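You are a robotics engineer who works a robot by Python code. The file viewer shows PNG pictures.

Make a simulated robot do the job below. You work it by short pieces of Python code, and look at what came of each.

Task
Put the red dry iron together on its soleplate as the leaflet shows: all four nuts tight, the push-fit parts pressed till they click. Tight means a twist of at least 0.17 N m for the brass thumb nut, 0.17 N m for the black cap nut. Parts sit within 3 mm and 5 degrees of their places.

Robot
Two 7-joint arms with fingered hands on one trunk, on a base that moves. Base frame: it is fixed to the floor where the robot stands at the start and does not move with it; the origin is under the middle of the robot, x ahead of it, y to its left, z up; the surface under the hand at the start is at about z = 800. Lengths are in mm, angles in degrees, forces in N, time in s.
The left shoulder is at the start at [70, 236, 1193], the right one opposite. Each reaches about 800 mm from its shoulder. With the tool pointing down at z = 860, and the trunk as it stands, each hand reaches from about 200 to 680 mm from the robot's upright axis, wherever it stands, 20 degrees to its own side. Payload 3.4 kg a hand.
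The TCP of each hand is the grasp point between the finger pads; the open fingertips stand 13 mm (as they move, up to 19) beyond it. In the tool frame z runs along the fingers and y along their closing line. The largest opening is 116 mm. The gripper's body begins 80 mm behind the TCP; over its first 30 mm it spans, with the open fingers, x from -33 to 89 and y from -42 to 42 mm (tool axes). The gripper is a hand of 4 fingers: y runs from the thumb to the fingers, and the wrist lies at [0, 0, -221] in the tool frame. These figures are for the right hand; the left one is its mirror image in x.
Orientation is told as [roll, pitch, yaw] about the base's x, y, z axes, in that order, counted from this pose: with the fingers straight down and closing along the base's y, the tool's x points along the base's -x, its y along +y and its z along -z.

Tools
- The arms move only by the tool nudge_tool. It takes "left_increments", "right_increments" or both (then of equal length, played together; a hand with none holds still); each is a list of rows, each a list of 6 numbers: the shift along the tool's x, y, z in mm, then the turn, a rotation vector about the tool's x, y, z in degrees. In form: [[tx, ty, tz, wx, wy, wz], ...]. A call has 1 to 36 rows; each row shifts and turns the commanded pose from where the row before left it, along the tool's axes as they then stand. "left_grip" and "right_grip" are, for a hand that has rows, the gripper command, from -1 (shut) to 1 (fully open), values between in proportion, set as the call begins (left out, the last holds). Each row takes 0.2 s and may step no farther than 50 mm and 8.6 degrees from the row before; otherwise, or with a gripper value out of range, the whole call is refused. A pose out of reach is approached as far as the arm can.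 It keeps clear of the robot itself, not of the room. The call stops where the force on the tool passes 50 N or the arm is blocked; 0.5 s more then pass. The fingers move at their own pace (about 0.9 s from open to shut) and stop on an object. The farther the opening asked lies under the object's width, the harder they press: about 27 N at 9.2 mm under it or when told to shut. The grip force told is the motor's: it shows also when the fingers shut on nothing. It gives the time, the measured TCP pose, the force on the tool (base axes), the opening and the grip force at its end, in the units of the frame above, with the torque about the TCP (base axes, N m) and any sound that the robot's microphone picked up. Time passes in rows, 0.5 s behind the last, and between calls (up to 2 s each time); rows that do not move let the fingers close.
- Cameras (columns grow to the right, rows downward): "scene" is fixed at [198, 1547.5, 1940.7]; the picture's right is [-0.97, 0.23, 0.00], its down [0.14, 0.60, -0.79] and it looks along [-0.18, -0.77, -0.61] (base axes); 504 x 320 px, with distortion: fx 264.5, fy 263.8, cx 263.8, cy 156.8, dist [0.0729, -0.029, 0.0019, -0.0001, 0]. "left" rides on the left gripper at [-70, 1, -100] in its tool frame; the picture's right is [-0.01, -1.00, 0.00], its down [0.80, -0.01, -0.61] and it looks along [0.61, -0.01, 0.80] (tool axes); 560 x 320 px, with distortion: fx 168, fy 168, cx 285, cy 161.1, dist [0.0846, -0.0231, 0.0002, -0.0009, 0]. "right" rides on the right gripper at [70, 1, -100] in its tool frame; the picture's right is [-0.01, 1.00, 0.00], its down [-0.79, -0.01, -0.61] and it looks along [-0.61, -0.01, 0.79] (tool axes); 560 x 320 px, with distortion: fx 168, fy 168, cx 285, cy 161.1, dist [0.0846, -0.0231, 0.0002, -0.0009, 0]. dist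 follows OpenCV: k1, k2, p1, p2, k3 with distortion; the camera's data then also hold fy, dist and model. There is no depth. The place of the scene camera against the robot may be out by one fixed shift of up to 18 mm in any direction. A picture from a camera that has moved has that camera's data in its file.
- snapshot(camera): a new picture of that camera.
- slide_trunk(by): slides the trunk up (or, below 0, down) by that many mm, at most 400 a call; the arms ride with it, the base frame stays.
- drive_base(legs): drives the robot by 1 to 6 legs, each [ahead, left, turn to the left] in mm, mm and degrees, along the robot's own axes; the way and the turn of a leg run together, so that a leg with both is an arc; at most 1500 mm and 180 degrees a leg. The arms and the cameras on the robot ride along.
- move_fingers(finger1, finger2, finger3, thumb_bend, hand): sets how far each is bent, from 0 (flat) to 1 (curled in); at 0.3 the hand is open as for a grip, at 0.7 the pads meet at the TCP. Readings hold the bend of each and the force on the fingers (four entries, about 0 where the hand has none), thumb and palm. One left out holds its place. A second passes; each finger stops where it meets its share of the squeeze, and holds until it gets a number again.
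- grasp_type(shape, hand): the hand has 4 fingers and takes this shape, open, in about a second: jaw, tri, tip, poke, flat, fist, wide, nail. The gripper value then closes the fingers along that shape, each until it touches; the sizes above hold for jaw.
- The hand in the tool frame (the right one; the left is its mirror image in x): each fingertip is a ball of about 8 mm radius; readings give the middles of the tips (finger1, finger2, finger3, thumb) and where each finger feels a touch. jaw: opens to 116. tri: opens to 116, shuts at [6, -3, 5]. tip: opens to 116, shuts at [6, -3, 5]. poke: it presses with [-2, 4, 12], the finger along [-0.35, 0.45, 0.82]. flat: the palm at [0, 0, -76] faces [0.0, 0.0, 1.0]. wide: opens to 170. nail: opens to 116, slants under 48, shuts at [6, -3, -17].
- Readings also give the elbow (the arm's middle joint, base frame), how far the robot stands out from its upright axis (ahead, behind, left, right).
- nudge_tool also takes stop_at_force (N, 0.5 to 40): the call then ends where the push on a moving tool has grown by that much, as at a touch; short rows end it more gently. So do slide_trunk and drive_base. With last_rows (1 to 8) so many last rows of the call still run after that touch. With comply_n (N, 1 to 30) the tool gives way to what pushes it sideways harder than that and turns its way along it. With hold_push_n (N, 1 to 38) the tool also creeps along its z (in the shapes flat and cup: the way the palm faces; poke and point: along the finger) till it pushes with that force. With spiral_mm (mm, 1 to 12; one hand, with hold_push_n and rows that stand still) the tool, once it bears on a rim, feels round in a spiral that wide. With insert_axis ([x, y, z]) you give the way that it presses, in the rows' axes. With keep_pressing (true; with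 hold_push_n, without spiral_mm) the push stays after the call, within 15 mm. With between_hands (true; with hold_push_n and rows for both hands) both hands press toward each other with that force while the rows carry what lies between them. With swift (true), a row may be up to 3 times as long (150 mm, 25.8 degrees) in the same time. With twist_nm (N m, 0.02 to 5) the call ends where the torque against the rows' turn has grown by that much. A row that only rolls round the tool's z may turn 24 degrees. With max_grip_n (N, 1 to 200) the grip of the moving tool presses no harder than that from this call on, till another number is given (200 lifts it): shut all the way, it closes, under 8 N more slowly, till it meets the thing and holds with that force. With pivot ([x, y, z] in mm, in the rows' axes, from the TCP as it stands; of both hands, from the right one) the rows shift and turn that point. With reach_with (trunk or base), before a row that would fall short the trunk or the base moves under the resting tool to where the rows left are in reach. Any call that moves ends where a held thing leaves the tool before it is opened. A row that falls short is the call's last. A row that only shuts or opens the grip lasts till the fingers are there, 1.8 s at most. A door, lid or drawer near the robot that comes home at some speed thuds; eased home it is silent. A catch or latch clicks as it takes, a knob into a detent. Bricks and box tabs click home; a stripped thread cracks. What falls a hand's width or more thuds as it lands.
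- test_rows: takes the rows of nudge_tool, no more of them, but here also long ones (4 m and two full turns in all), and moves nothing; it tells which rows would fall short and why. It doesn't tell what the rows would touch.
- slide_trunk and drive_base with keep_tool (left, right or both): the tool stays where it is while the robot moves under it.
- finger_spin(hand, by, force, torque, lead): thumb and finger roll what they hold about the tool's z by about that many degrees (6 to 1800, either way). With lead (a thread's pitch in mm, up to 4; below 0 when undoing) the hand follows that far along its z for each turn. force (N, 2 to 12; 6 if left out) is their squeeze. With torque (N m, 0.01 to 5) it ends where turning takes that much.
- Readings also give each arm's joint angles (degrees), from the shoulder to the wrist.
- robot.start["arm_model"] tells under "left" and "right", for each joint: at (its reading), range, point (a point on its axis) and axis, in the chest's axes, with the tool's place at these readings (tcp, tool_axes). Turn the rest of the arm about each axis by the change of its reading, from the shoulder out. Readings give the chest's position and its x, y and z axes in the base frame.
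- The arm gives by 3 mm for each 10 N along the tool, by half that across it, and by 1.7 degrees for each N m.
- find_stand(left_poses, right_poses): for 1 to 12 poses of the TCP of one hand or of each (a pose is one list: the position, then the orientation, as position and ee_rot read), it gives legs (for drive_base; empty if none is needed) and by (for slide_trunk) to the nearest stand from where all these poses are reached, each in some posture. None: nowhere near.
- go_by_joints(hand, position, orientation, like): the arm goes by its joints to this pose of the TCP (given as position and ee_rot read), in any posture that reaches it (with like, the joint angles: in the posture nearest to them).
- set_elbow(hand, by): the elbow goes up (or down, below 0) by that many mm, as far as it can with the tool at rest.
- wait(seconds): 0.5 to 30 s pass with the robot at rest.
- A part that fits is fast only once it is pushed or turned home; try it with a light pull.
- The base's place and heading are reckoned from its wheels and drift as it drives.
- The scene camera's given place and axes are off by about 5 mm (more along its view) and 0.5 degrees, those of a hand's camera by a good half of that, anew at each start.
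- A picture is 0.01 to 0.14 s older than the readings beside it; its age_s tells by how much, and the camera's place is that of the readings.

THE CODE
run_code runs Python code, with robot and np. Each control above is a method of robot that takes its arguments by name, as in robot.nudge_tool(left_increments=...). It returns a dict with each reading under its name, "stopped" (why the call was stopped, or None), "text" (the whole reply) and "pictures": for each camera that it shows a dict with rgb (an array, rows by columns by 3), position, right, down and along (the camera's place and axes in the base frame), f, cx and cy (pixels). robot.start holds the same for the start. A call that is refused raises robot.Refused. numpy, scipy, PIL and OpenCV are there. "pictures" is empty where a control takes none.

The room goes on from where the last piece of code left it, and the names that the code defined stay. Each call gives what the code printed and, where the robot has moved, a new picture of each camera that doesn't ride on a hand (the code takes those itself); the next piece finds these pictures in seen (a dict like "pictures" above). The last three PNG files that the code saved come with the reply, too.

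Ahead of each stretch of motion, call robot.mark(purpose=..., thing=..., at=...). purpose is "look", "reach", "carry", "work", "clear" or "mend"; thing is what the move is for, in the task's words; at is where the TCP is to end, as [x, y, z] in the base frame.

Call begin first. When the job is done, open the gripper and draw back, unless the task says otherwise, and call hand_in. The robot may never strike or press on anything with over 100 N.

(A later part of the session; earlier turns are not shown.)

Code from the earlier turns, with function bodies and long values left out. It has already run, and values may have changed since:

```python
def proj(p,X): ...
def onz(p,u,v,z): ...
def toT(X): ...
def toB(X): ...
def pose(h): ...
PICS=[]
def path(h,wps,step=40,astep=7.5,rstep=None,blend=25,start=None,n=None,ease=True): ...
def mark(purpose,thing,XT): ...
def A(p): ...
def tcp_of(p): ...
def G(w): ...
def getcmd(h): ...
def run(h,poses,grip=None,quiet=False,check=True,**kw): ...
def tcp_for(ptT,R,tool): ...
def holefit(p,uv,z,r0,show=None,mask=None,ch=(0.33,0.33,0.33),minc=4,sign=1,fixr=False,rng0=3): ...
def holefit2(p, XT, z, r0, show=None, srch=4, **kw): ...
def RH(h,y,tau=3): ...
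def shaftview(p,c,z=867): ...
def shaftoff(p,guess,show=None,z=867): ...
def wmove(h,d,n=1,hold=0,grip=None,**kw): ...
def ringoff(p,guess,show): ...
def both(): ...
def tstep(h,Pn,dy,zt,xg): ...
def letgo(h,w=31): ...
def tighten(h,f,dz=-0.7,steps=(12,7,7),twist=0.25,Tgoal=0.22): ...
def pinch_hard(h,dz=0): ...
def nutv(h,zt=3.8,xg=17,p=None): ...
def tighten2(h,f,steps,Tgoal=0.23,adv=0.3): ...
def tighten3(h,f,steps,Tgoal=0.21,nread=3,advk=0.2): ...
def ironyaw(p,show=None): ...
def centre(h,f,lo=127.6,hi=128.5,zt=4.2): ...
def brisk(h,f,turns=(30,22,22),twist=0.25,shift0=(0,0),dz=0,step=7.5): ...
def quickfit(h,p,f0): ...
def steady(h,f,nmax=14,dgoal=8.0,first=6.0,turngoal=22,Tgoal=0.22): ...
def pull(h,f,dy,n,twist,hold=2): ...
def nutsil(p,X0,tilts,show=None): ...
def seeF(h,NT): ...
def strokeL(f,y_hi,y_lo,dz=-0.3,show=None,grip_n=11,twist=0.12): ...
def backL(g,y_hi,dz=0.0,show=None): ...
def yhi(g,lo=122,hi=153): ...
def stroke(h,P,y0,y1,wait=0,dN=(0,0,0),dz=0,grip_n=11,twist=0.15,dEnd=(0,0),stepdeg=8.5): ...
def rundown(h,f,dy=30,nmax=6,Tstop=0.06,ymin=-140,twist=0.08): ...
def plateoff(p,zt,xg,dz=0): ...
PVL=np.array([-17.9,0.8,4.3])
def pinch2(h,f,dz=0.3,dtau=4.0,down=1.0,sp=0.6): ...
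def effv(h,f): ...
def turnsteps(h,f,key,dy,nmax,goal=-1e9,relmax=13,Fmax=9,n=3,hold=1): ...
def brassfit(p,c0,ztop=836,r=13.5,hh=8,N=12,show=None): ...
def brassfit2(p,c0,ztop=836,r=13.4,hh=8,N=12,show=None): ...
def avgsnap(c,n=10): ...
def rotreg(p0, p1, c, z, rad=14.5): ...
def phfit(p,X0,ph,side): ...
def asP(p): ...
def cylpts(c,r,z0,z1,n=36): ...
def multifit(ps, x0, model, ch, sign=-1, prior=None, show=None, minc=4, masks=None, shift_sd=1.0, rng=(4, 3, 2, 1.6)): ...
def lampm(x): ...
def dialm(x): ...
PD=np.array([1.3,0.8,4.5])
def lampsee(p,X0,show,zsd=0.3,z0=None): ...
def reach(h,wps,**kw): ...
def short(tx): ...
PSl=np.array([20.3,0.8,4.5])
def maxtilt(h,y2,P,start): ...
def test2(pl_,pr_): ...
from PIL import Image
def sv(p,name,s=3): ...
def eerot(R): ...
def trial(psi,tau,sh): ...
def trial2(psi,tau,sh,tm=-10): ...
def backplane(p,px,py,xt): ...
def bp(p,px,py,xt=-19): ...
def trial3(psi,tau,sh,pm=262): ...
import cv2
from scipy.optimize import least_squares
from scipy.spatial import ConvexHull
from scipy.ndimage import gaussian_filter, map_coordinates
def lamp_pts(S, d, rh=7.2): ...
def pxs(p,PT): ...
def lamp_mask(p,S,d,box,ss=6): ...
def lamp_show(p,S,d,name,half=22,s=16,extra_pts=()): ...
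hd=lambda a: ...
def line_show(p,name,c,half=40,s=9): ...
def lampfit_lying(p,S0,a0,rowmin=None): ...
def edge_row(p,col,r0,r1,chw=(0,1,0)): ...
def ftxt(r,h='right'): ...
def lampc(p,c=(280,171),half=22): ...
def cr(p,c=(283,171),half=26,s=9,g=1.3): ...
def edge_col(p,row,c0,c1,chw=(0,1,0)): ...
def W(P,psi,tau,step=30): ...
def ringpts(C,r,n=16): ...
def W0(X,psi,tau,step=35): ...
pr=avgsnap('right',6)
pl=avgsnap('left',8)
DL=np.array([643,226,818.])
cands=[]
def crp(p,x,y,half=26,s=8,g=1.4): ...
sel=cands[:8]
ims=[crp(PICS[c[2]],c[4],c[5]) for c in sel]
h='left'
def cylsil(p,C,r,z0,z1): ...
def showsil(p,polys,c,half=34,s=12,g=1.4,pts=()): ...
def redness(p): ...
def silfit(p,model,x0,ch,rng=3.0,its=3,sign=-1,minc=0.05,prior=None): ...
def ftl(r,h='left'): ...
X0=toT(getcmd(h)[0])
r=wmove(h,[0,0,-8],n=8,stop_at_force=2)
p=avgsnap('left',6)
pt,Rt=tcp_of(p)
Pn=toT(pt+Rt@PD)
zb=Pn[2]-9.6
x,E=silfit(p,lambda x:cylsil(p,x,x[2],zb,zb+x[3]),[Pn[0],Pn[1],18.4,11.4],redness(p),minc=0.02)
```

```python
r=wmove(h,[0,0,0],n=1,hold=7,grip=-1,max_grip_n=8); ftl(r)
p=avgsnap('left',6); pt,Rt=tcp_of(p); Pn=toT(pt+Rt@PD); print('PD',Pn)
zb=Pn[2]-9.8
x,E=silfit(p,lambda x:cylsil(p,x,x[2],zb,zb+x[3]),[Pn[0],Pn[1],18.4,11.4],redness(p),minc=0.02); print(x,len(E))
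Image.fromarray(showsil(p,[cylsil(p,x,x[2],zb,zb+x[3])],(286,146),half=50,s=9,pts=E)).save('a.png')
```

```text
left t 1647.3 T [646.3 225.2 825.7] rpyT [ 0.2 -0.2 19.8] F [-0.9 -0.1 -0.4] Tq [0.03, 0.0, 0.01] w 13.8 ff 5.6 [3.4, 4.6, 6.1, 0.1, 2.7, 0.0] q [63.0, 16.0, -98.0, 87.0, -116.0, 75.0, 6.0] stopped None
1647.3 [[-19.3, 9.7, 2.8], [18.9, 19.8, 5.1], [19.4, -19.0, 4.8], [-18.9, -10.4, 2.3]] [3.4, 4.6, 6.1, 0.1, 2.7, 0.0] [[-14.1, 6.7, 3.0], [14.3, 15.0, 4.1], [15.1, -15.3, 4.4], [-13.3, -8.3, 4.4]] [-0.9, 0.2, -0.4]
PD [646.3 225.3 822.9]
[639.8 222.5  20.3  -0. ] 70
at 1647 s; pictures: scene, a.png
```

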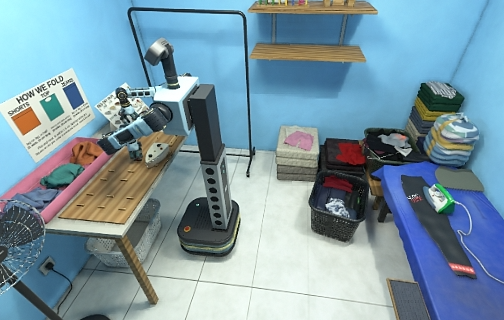

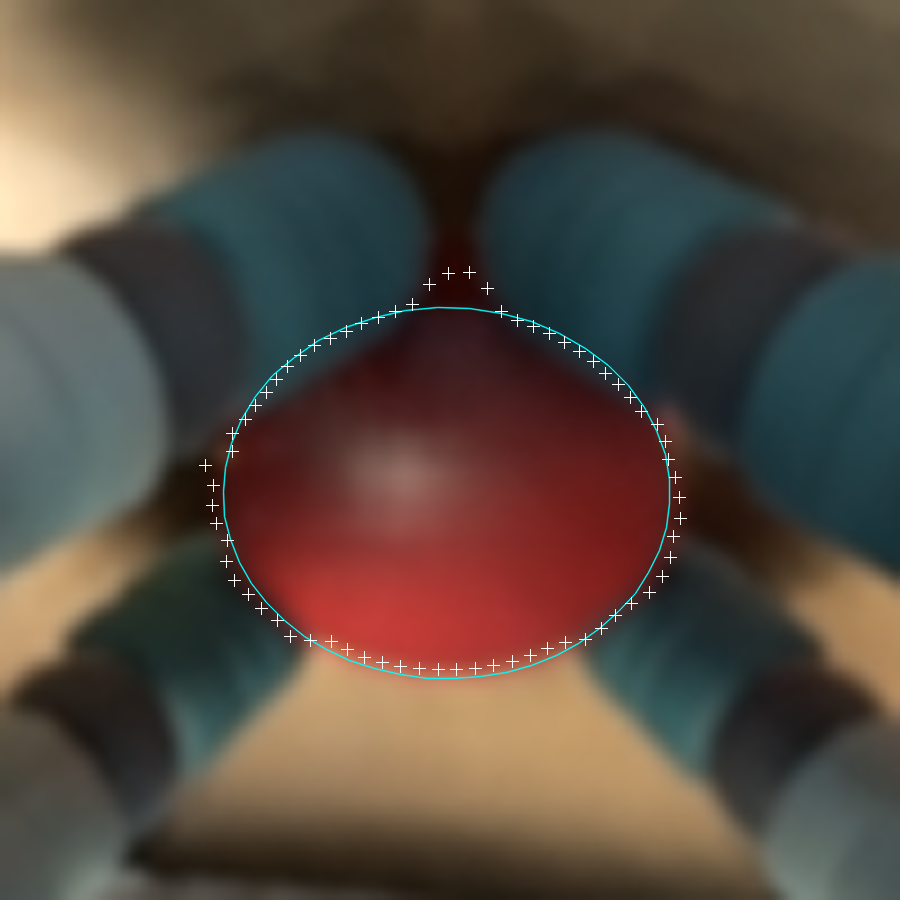

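```python
mark('carry','red dial',(533.5,194,950))
r=wmove(h,[0,0,12],n=3,max_grip_n=6); ftl(r)
p=avgsnap('left',4); p_d0=p
DT=np.array([4.6,0.5,3.1])  # dial top centre, camera frame
def WL(P,psi,step=25):
    R=RH('left',psi,0); return (tcp_for(P,R,DT),R,step)
wD=[WL((642,224,900),25,20),WL((590,210,945),55),WL((533.5,194,950),78)]
print(reach(h,wD+[WL((533.5,194,880),78)],astep=7))
Image.fromarray(showsil(p,[],(286,146),half=50,s=9)).save('a.png')
```

```text
left t 1648.6 T [645.7 224.2 837.7] rpyT [ 0.2 -0.2 19.8] F [0.  0.8 0. ] Tq [-0.03, -0.0, 0.05] w 14.0 ff 4.2 [2.6, 3.7, 5.2, 0.0, 3.1, 0.0] q [64.0, 17.0, -97.0, 89.0, -116.0, 76.0, 6.0] stopped None
1648.6 [[-19.2, 10.1, 4.2], [19.4, 20.2, 4.0], [19.4, -20.9, 5.0], [-19.6, -10.0, 4.2]] [2.6, 3.7, 5.2, 0.0, 3.1, 0.0] [[-14.2, 6.7, 4.3], [14.7, 14.1, 3.9], [14.9, -15.7, 5.0], [-12.7, -8.1, 3.8]] [0.3, 0.7, 0.0]
(15, 'every row is in reach')
at 1649 s; pictures: scene, a.png
```

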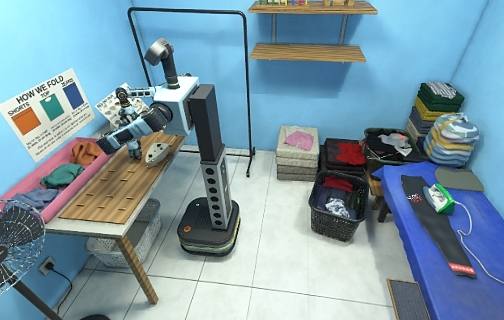

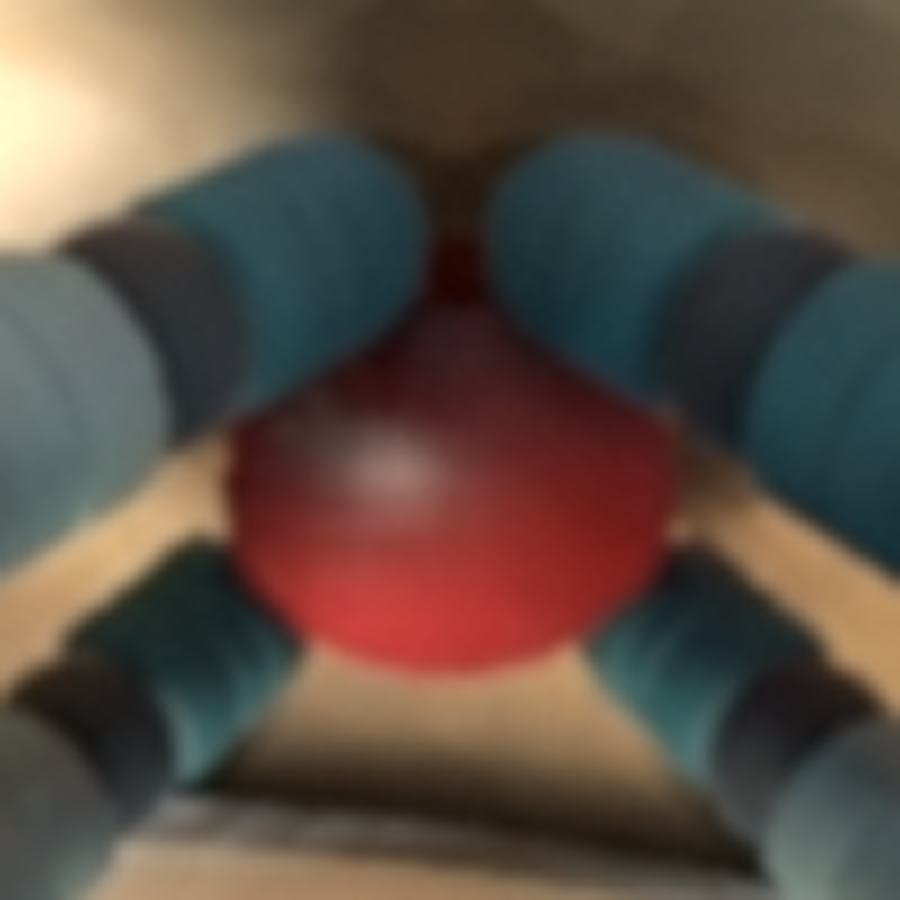

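```python
r=run(h,path(h,wD,astep=5,n=16)); ftl(r)
p=avgsnap('left',8); p_d1=p; sv(p,'l.png')
Image.fromarray(np.hstack([showsil(p_d0,[],(286,140),half=50,s=9),showsil(p,[],(286,140),half=50,s=9,g=1.1)])).save('a.png')
```

```text
left t 1652.3 T [534.8 199.8 951.8] rpyT [ 0.   0.  77.6] F [-0.2  0.2  0.6] Tq [-0.0, 0.01, -0.05] w 14.3 ff 3.8 [3.0, 3.7, 5.3, 0.0, 2.5, 0.0] q [64.0, 18.0, -87.0, 118.0, -115.0, 97.0, 86.0] stopped None
1652.3 [[-19.3, 10.3, 3.6], [19.5, 18.9, 4.0], [19.6, -19.6, 4.5], [-19.2, -11.1, 3.3]] [3.0, 3.7, 5.3, 0.0, 2.5, 0.0] [[-13.3, 6.5, 4.9], [14.8, 15.0, 4.0], [15.3, -15.2, 4.6], [-12.9, -8.5, 3.9]] [-0.1, 0.3, 0.6]
at 1652 s; pictures: scene, l.png, a.png
```

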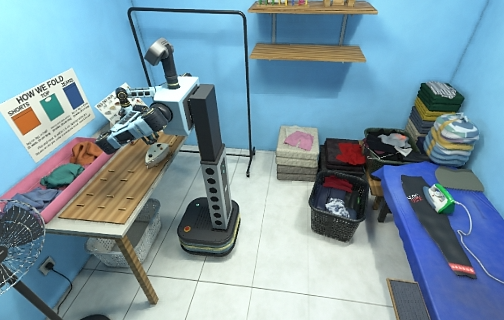

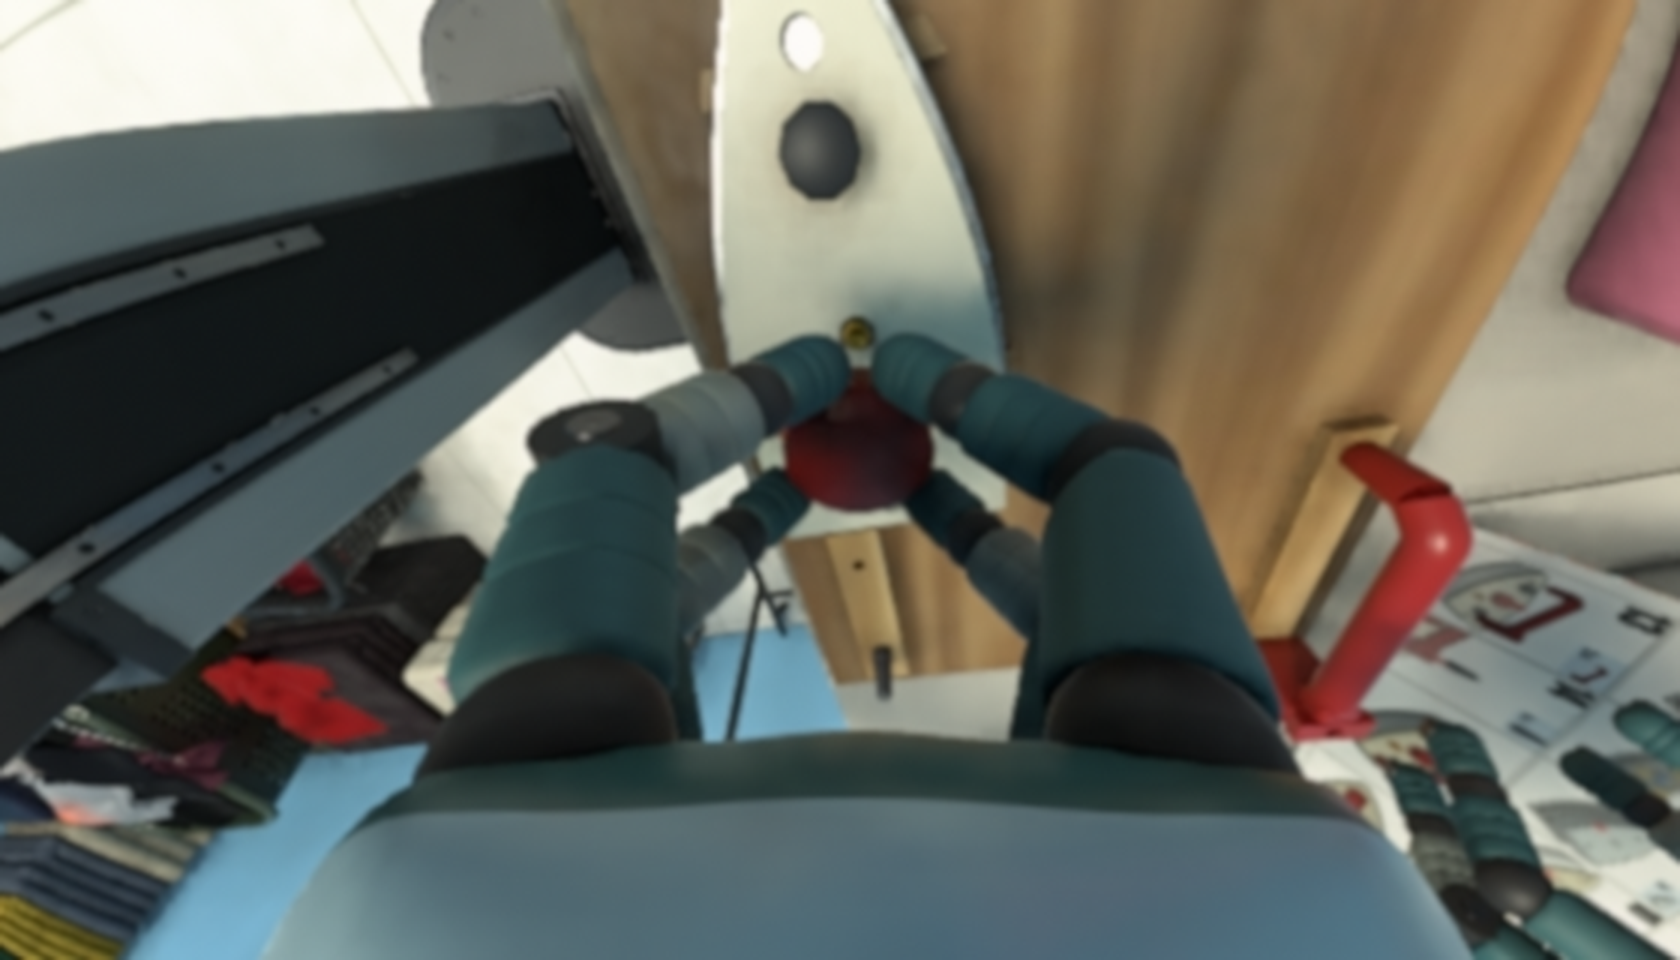

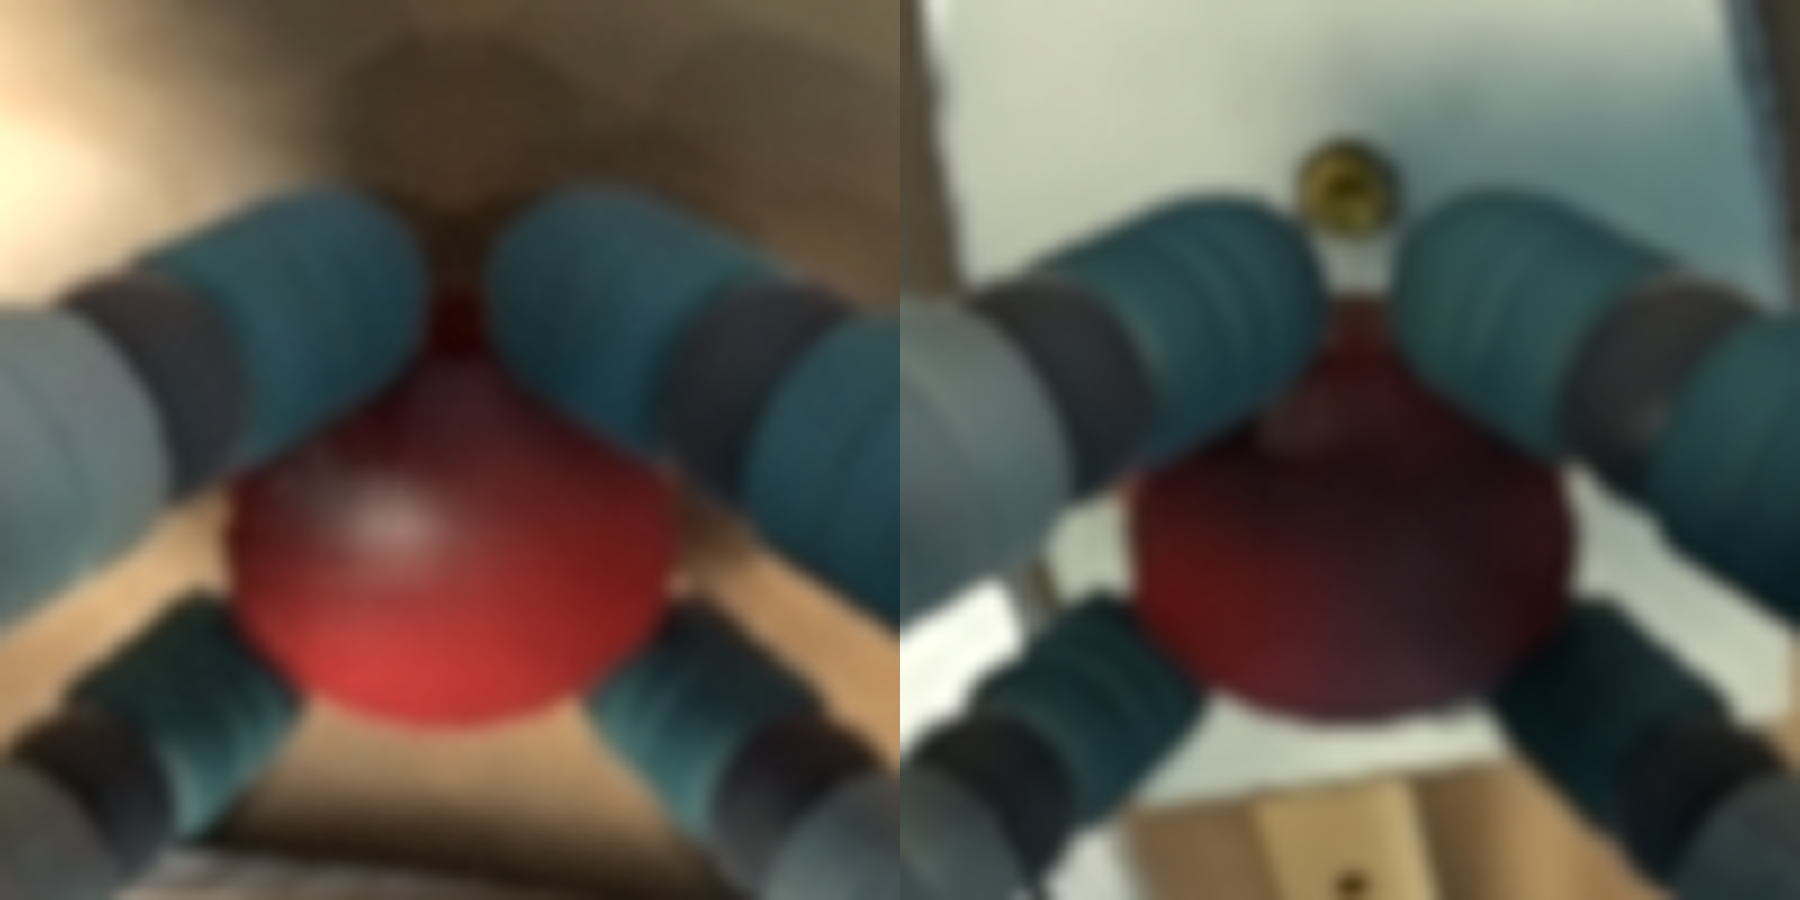

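```python
pt,Rt=tcp_of(p)
def edge1(p,a,n,rng=4):
    g_=p['rgb'].astype(float).mean(2); a=np.array(a,float); n=np.array(n,float); t=np.arange(-rng,rng+.01,0.125)
    v=map_coordinates(g_,[a[1]+t*n[1],a[0]+t*n[0]],order=1); g=np.abs(np.gradient(gaussian_filter(v,4))); return a+t[np.argmax(g)]*n
Ed=[edge1(p,(261,r_),(1,0)) for r_ in (148,150,152)]+[edge1(p,(311,r_),(1,0)) for r_ in (146,149,152)]+[edge1(p,(c_,170),(0,1)) for c_ in (276,280,285,290,295)]+[edge1(p,(286.3,122.6),(0,1),3)]
Ed=np.array(Ed); print(Ed.round(1))
def dsil(p,x):
    pt,Rt=tcp_of(p); C=toT(pt+Rt@np.array(x[:3])); return cylsil(p,C,x[3],C[2]-x[4],C[2])
def res(x):
    q=dsil(p,x).astype(np.float32)
    return np.r_[[cv2.pointPolygonTest(q,(float(e[0]),float(e[1])),True)/0.4 for e in Ed],(x[3]-18.5)/0.4,(x[4]-11.5)/0.5,(x[2]-3.1)/0.8]
xs=least_squares(res,[4.6,0.5,3.1,18.5,11.5],jac=lambda x:np.array([(res(x+d)-res(x-d))/0.2 for d in np.eye(5)*0.1]).T).x; print(xs,res(xs).round(1))
DT=xs[:3]; Dn=toT(pt+Rt@DT); print('dial top',Dn)
for z in (865,867,869):
    s_=holefit2(p,toT(onz(p,285.3,110.3,z)),z,6.7)
    f_=toT(onz(p,802/3-0.33,40/3-0.33,z)); n_=toT(onz(p,820/3-0.33,150/3-0.33,z+10))
    print(z,'shaft hole',s_,'front hole',f_,'nut',n_,'tip',toT(onz(p,236+(1345-900)/9-0.5,90+192/9-0.5,z+9)))
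Image.fromarray(showsil(p,[dsil(p,xs)],(286,140),half=50,s=9,g=1.1,pts=Ed)).save('a.png')
Image.fromarray(showsil(p,[],(285,110),half=12,s=35,g=1.6)).save('b.png')
```

```text
[[260.5 148. ]
 [260.8 150. ]
 [261.1 152. ]
 [310.2 146. ]
 [310.9 149. ]
 [310.8 152. ]
 [276.  168.9]
 [280.  169.9]
 [285.  170.4]
 [290.  170.1]
 [295.  169.4]
 [286.3 122.1]]
[ 0.3 -0.1  3.2 18.5 11.3] [-0.9 -0.1  0.4  0.3 -0.3 -0.3  0.2  0.3  0.5  0.4 -0.7  0.6 -0.1 -0.4  0.1]
dial top [533.8 200.2 949.8]
865 shaft hole [531.9 194.4   6.8] front hole [535.3 280.6 865. ] nut [534.7 257.  875. ] tip [533.8 202.3 874. ]
867 shaft hole [532.  195.1   6.8] front hole [535.5 280.4 867. ] nut [534.9 257.1 877. ] tip [533.9 203.  876. ]
869 shaft hole [532.2 195.9   6.7] front hole [535.6 280.3 869. ] nut [535.  257.2 879. ] tip [534.1 203.7 878. ]
at 1652 s; pictures: a.png, b.png
```

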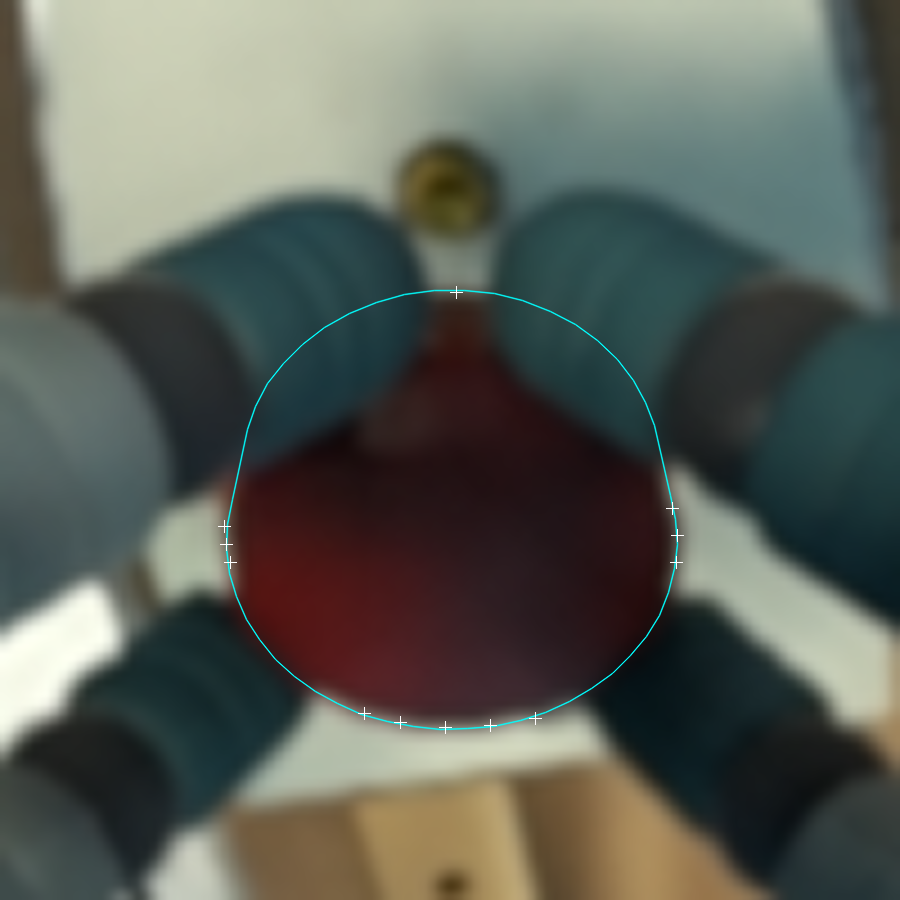

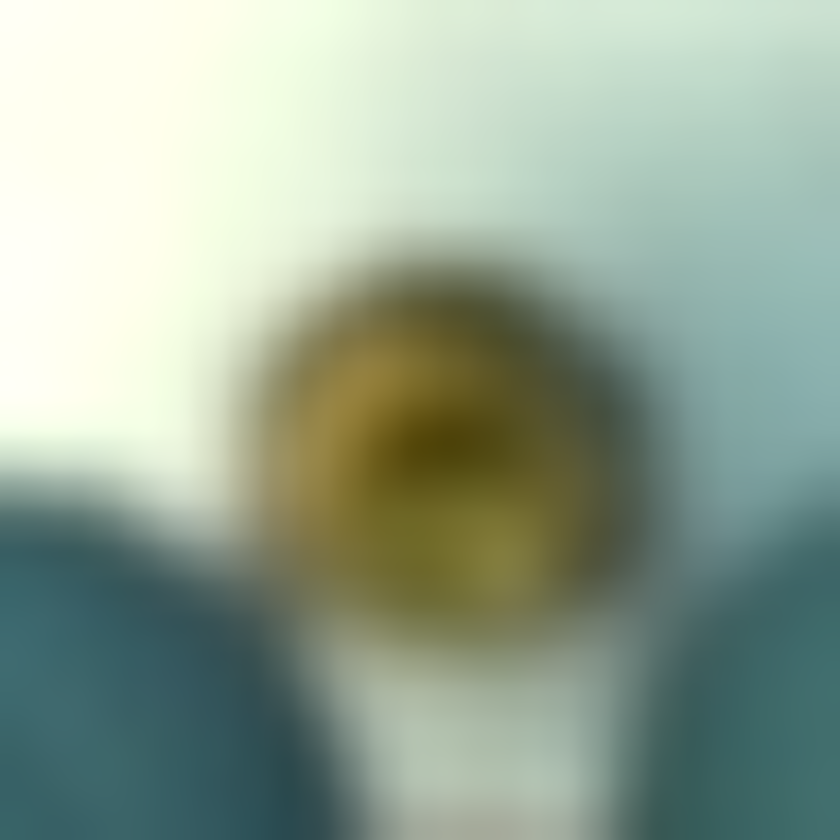

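```python
print('cam in tool',Rt.T@(np.array(p['position'])-pt),Rt.T@np.array(p['along']))
for nm,P_ in (('PVL',PVL),('PSl',PSl),('PD',PD)): print(nm,P_,proj(p,pt+Rt@np.array(P_)))
def ballsil(p,c,r):
    pt,Rt=tcp_of(p); g=np.random.RandomState(0).randn(600,3); g/=np.linalg.norm(g,axis=1)[:,None]
    q=np.array([proj(p,pt+Rt@(np.array(c)+r*k))[:2] for k in g]); return q[ConvexHull(q).vertices]
tips=np.array([[-19.2,10.2,3.5],[19.2,19.6,4.4],[19.2,-19.8,4.6],[-19.2,-10.6,3.4]])
Image.fromarray(np.hstack([showsil(p,[ballsil(p,t_,8) for t_ in tips],(286,140),half=50,s=9,g=1.5),showsil(p_d0,[ballsil(p_d0,t_+[-3,0,0],8) for t_ in tips],(286,140),half=50,s=9,g=1.5)])).save('a.png')
print(pose('left')[0],pt)
```

```text
cam in tool [ -70.    1. -100.] [ 0.6 -0.   0.8]
PVL [-17.9   0.8   4.3] [284.8 128.6]
PSl [20.3  0.8  4.5] [284.5 171. ]
PD [1.3 0.8 4.5] [284.6 151.8]
[570.9   0.9 951.8] [570.3   1.8 953. ]
at 1652 s; pictures: a.png
```

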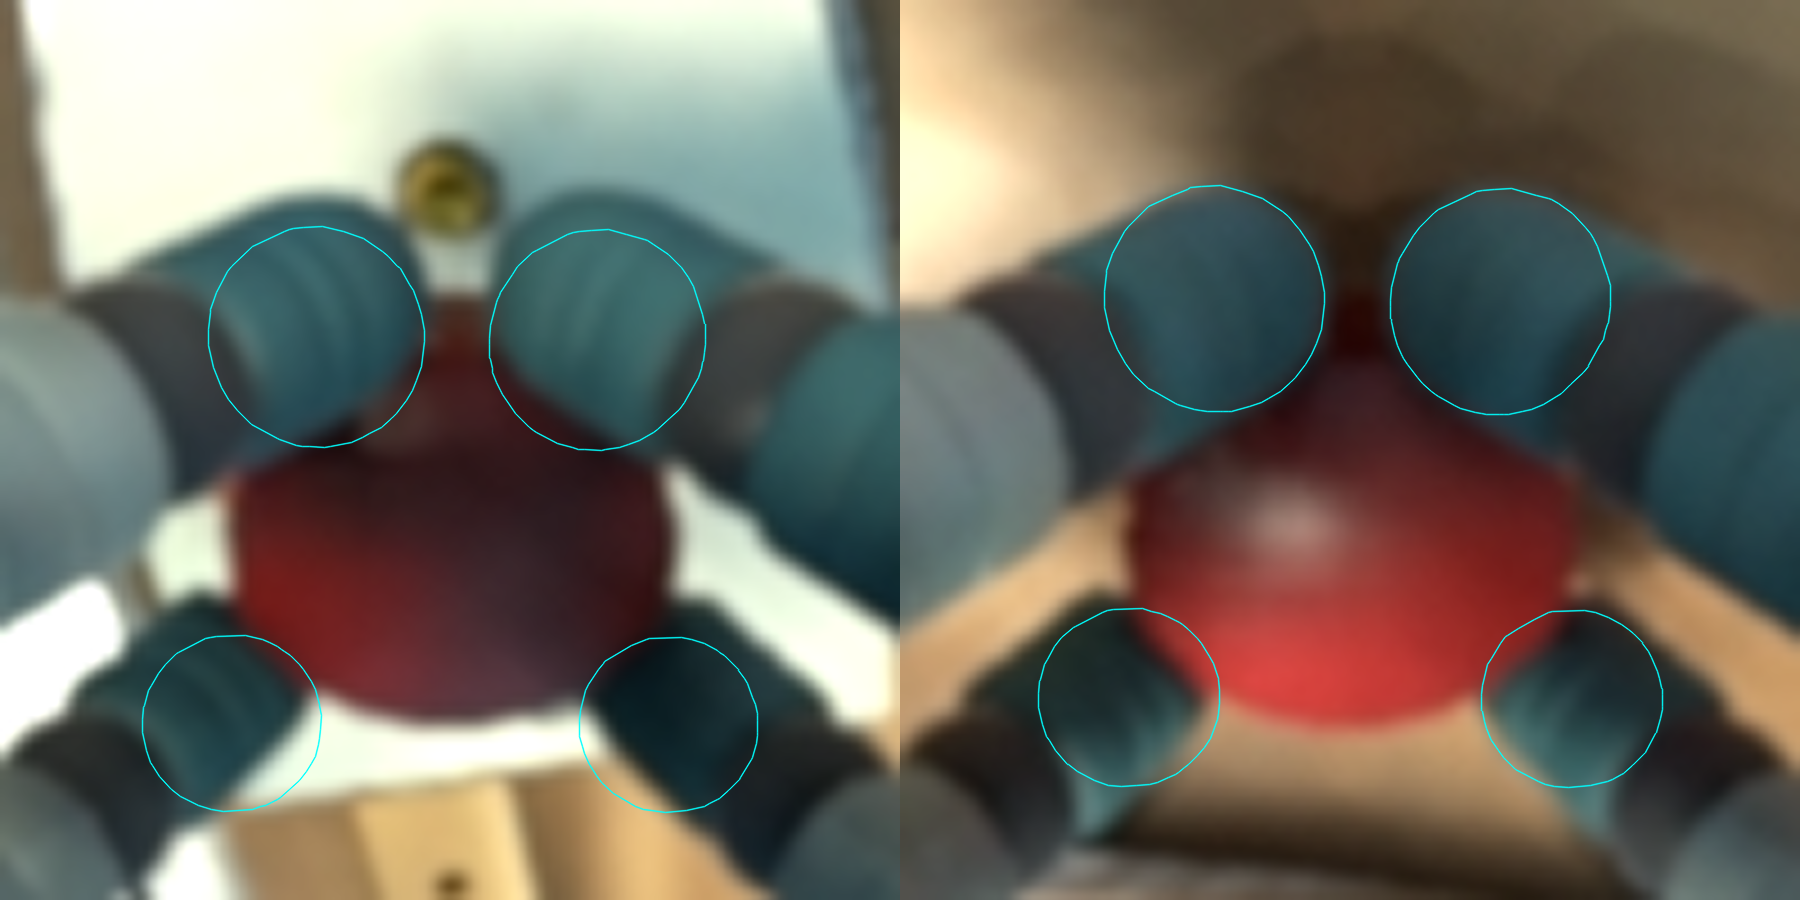

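```python
q=A(p); print(q.keys()); print('cam in tool',Rt.T@(np.array(q['position'])-pt),np.degrees(np.arctan2(*(Rt.T@np.array(q['along']))[[0,2]])), np.degrees(np.arctan2(*(Rt.T@np.array(p['along']))[[0,2]])))
print(toT(tcp_of(q)[0]),toT(pt))
for nm,P_ in (('PVL',PVL),('PSl',PSl),('PD',PD)): print(nm,P_,proj(q,pt+Rt@np.array(P_)))
qr=A(pr); ptr,Rtr=tcp_of(pr); print('right cam in tool',Rtr.T@(np.array(qr['position'])-ptr))
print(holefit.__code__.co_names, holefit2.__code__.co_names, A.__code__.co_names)
def dsil(p,x):
    pt,Rt=tcp_of(p); C=toT(pt+Rt@np.array(x[:3])); return cylsil(A(p),C,x[3],C[2]-x[4],C[2])
xs=least_squares(res,[4.6,0.5,3.1,18.5,11.5],jac=lambda x:np.array([(res(x+d)-res(x-d))/0.2 for d in np.eye(5)*0.1]).T).x; print(xs,res(xs).round(1))
DT=xs[:3]; Dn=toT(pt+Rt@DT); print('dial top',Dn)
for z in (865,867,869):
    s_=holefit2(p,toT(onz(q,285.3,110.3,z)),z,6.7)
    f_=toT(onz(q,802/3-0.33,40/3-0.33,z)); n_=toT(onz(q,820/3-0.33,150/3-0.33,z+10))
    print(z,'shaft hole',s_,toT(onz(q,285.3,110.3,z)),'front hole',f_,'nut',n_,'tip',toT(onz(q,273+455/35-0.5,98+545/35-0.5,z+8)))
```

```text
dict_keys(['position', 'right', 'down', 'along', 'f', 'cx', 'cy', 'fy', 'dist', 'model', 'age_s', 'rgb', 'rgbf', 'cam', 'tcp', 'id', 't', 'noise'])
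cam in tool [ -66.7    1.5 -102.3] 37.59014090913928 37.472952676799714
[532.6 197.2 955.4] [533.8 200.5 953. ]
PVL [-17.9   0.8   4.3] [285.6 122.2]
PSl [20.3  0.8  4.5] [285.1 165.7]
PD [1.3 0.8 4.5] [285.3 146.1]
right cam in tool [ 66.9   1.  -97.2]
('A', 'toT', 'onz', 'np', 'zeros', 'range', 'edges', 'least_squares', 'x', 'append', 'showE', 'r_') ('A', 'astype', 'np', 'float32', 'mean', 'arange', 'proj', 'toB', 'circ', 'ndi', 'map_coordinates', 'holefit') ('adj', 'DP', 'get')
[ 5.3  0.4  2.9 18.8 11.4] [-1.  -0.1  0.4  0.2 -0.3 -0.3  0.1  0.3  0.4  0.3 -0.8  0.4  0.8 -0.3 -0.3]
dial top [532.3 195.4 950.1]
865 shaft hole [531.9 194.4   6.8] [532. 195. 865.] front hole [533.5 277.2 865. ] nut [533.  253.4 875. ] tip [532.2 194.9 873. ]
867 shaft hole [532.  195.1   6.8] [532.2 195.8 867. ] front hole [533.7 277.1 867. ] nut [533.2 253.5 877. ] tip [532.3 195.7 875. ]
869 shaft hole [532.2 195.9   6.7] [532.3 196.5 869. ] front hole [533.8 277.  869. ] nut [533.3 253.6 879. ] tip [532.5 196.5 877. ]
at 1652 s; pictures: none, as the robot has not moved
```

```python
X0=toT(getcmd(h)[0]); mark('carry','red dial',X0+[0,0,-70])
print('cmd dial',toT(getcmd(h)[0]+getcmd(h)[1]@DT))
r=run(h,path(h,[(X0+[0,0,-58],getcmd(h)[1],12)],n=8)); ftl(r)
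p=avgsnap('left',8); p_d2=p; q=A(p); pt,Rt=tcp_of(p); Dn=toT(pt+Rt@DT); print(Dn); sv(p,'l.png')
for nm,P_ in (('fn',(533.2,253.5,878)),('fh',(533.7,277,867)),('rn',(531,137.5,878)),('rh',(530.5,112,867))): print(nm,proj(q,toB(np.array(P_,float))))
```

```text
cmd dial [533.5 192.7 950. ]
left t 1654.5 T [534.1 198.1 894.4] rpyT [-0.4  0.3 77.6] F [-0.3  0.1 -1. ] Tq [0.01, -0.01, 0.04] w 14.3 ff 3.5 [3.1, 3.8, 5.2, 0.1, 2.5, 0.0] q [60.0, 18.0, -93.0, 114.0, -122.0, 90.0, 84.0] stopped None
1654.5 [[-19.3, 10.3, 3.6], [18.7, 19.9, 3.4], [19.6, -19.6, 4.5], [-19.2, -11.1, 3.3]] [3.1, 3.8, 5.2, 0.1, 2.5, 0.0] [[-13.9, 7.6, 3.2], [14.9, 14.7, 3.7], [15.5, -15.3, 4.1], [-13.2, -9.4, 4.3]] [-0.2, 0.2, -1.0]
[533.9 193.7 891.6]
fn [264.1  57. ]
fh [254.4   2.7]
rn [293.8 189. ]
rh [296.7 196.9]
at 1654 s; pictures: scene, l.png
```

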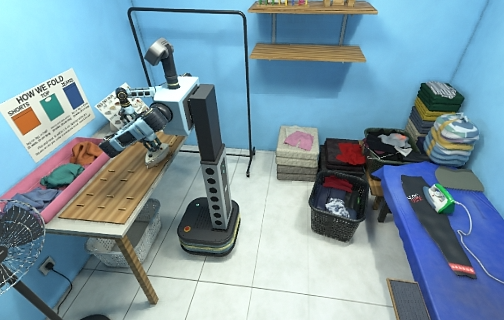

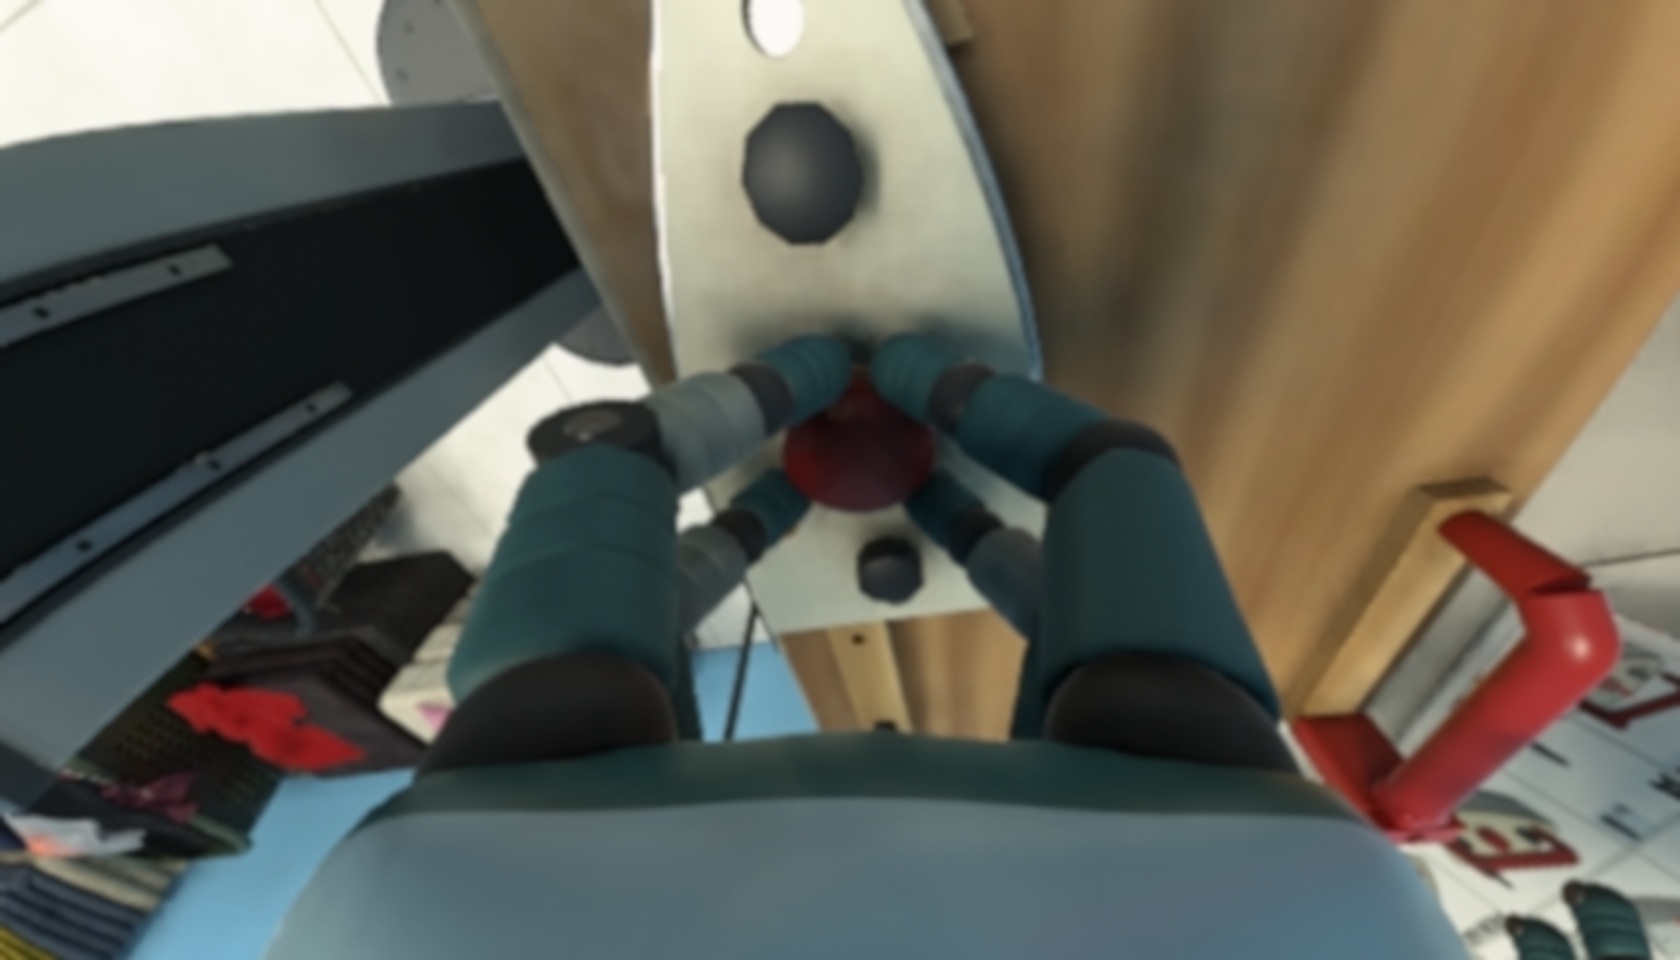

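```python
def lum(p): return p['rgb'].astype(float).mean(2)/255
def nutpos(p,X0,zt=879,zb=868,r=12.0):
    q=A(p); f=lambda x:cylsil(q,x,x[2],zb,zt)
    x,E=silfit(p,f,[X0[0],X0[1],r],lum(p),rng=4,its=4,sign=1,minc=0.02); return x,E,f(x)
ims=[]
x1,E,s1=nutpos(p_d1,(533.2,253.5)); print('prev front nut',x1); ims.append(showsil(p_d1,[s1],s1.mean(0),half=30,s=10,g=1.1,pts=E))
for dz in (-2,0,2):
    xf,Ef,sf=nutpos(p,(535,252.5),879+dz,868+dz); xr,Er,sr=nutpos(p,(533,137),879+dz,868+dz)
    print(dz,'front',xf,'rear',xr,'dist',np.linalg.norm(xf[:2]-xr[:2]).round(1),'mid',((xf+xr)/2)[:2],'from front',xf[:2]+np.array([532.2,195.6])-x1[:2])
    if dz==0: ims+= [showsil(p,[sf],sf.mean(0),half=30,s=10,g=1.1,pts=Ef),showsil(p,[sr],sr.mean(0),half=30,s=10,g=1.1,pts=Er)]
print('dial',Dn)
Image.fromarray(np.hstack(ims)).save('a.png')
```

```text
prev front nut [532.9 252.9  11.5]
-2 front [534.4 251.8  11.9] rear [532.4 129.3  11.5] dist 122.6 mid [533.4 190.6] from front [533.7 194.5]
0 front [534.6 252.   11.7] rear [532.6 131.4  11.3] dist 120.7 mid [533.6 191.7] from front [533.9 194.7]
2 front [534.9 252.3  11.5] rear [532.8 133.6  11.1] dist 118.7 mid [533.9 192.9] from front [534.1 195. ]
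dial [533.9 193.7 891.6]
at 1654 s; pictures: a.png
```

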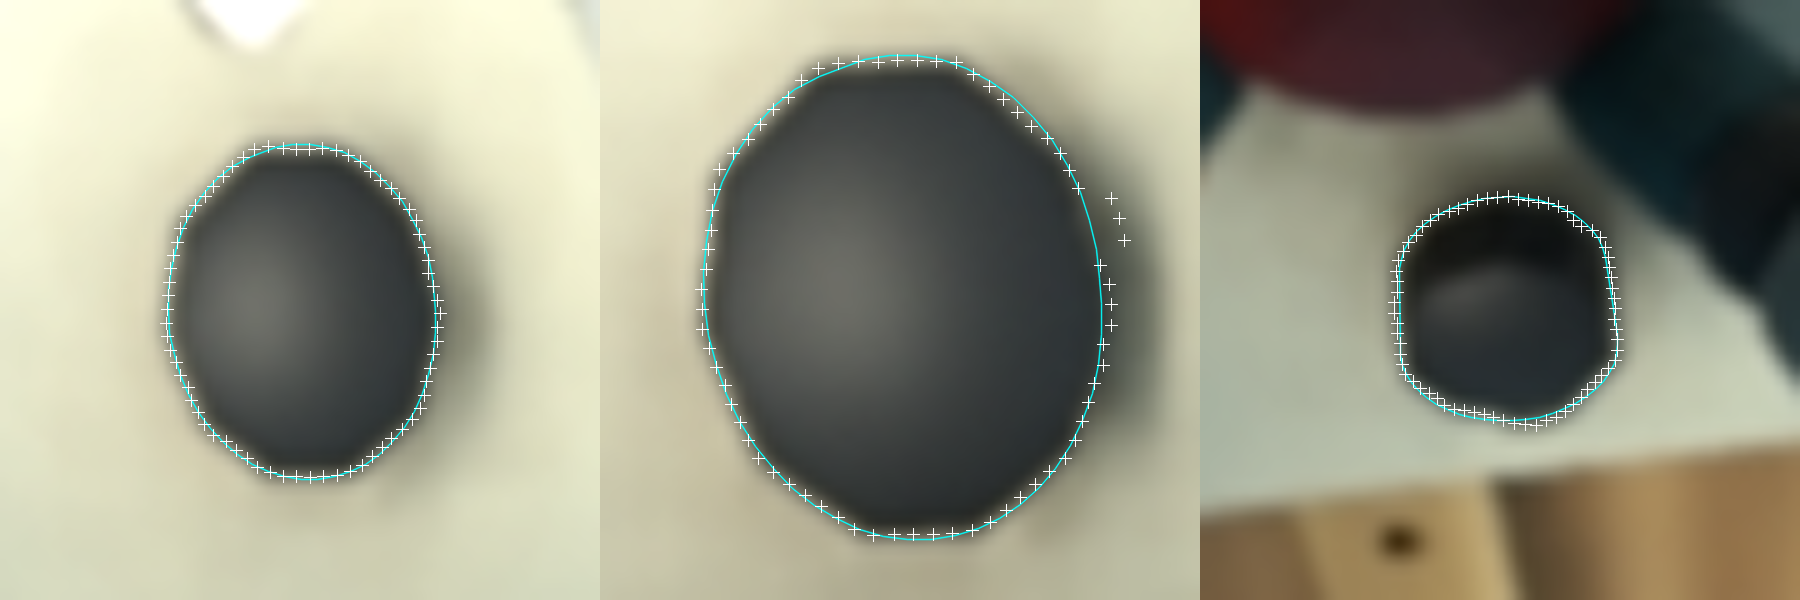

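```python
r=wmove(h,[0,0.7,-1.5],n=1)
r=wmove(h,[0,0,-12],n=14,stop_at_force=2.0); ftl(r)
p=avgsnap('left',6); q=A(p); pt,Rt=tcp_of(p); Dn=toT(pt+Rt@DT); print(Dn, toT(pose(h)[0]+pose(h)[1]@DT))
xf,Ef,sf=nutpos(p,(535,252.5)); print(xf, 'shaft',xf[:2]+np.array([532.2,195.6])-x1[:2])
Image.fromarray(showsil(p,[dsil(p,xs)],(286,146),half=60,s=8,g=1.3)).save('a.png')
```

```text
left t 1655.1 T [534.4 199.7 895. ] rpyT [-0.2  0.  77.7] F [-0.5  0.6  0.4] Tq [-0.0, 0.03, 0.0] w 14.3 ff 4.4 [3.0, 3.8, 5.2, 0.1, 2.5, 0.0] q [60.0, 18.0, -93.0, 113.0, -122.0, 90.0, 84.0] stopped None
left t 1657.8 T [533.9 197.8 884.6] rpyT [-0.2  0.  77.7] F [-0.3  0.1 -0.4] Tq [0.03, 0.0, 0.02] w 14.3 ff 4.5 [3.2, 3.7, 5.2, 0.0, 2.3, 0.0] q [59.0, 18.0, -94.0, 112.0, -123.0, 89.0, 84.0] stopped stopped in row 11 (left hand): the force on the tool changed by as much as was asked; the commanded pose now lies on the row's line, as far along as the tool got
  | heard: pop
1657.8 [[-19.3, 10.3, 3.6], [18.7, 19.9, 3.4], [19.6, -19.6, 4.5], [-18.8, -10.7, 4.0]] [3.2, 3.7, 5.2, 0.0, 2.3, 0.0] [[-14.3, 7.1, 4.2], [14.6, 15.3, 4.3], [15.1, -14.5, 4.5], [-12.8, -9.4, 4.7]] [-0.2, 0.2, -0.4]
[532.9 194.1 883.3] [532.4 192.7 881.7]
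[533.1 252.8  11.8] shaft [532.4 195.5]
at 1658 s; pictures: scene, a.png
```

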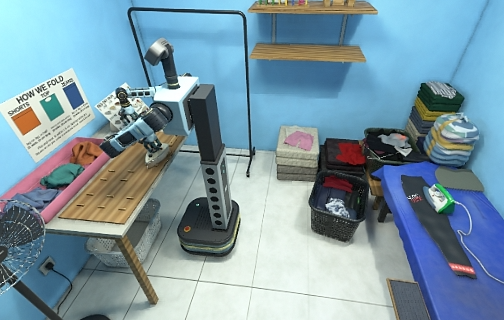

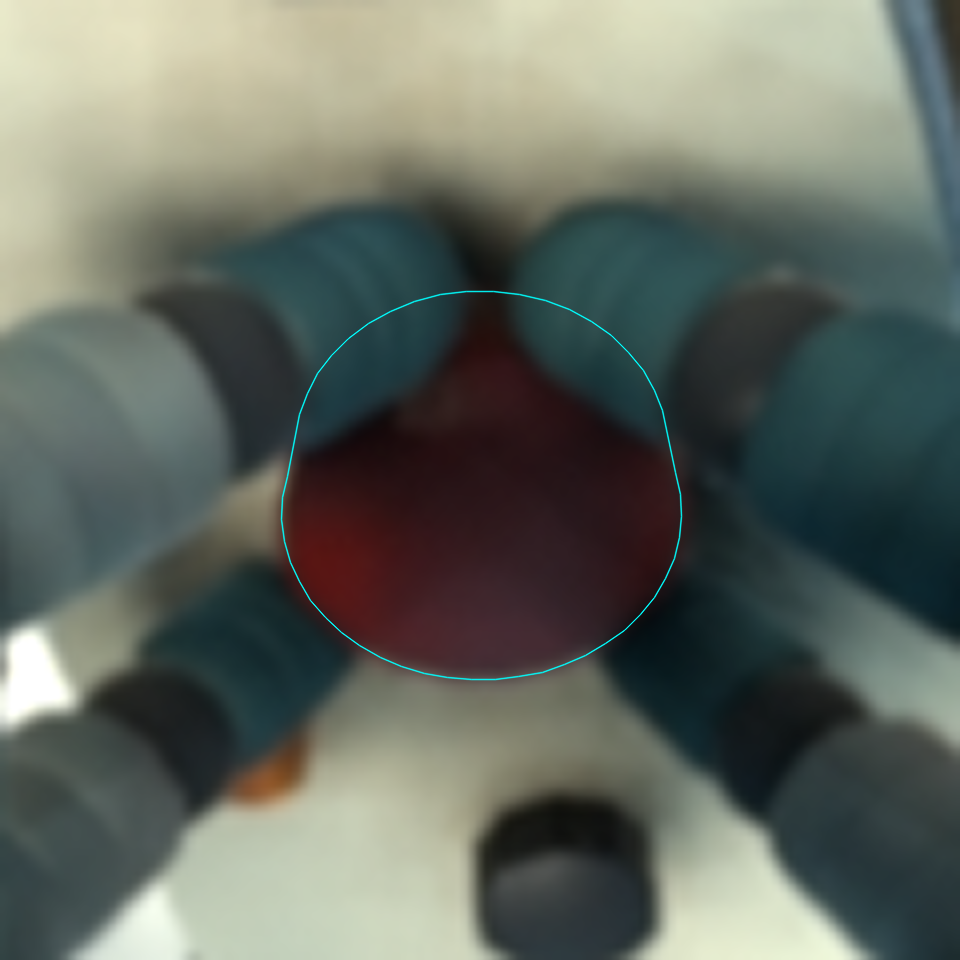

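```python
print([l for l in r['text'].split('\n') if 'heard' in l])
X0=toT(getcmd(h)[0]); mark('clear','red dial',X0+[0,0,20])
r=wmove(h,[0,0,0],n=1,hold=2,grip=G(33)); ftl(r)
```

```text
['heard: pop']
left t 1659.2 T [534.9 197.5 885.7] rpyT [-0.2  0.  77.7] F [ 0.  -0.4  0.7] Tq [0.04, 0.01, -0.03] w 33.6 ff 0.1 [0.1, 0.0, 0.0, 0.0, 0.1, 0.1] q [59.0, 17.0, -94.0, 112.0, -123.0, 89.0, 84.0] stopped None
1659.2 [[-18.7, 25.0, 4.3], [19.3, 24.8, 4.5], [19.1, -25.1, 4.7], [-19.1, -23.8, 4.8]] [0.1, 0.0, 0.0, 0.0, 0.1, 0.1] None [-0.1, -0.4, 0.7]
at 1659 s; pictures: scene
```

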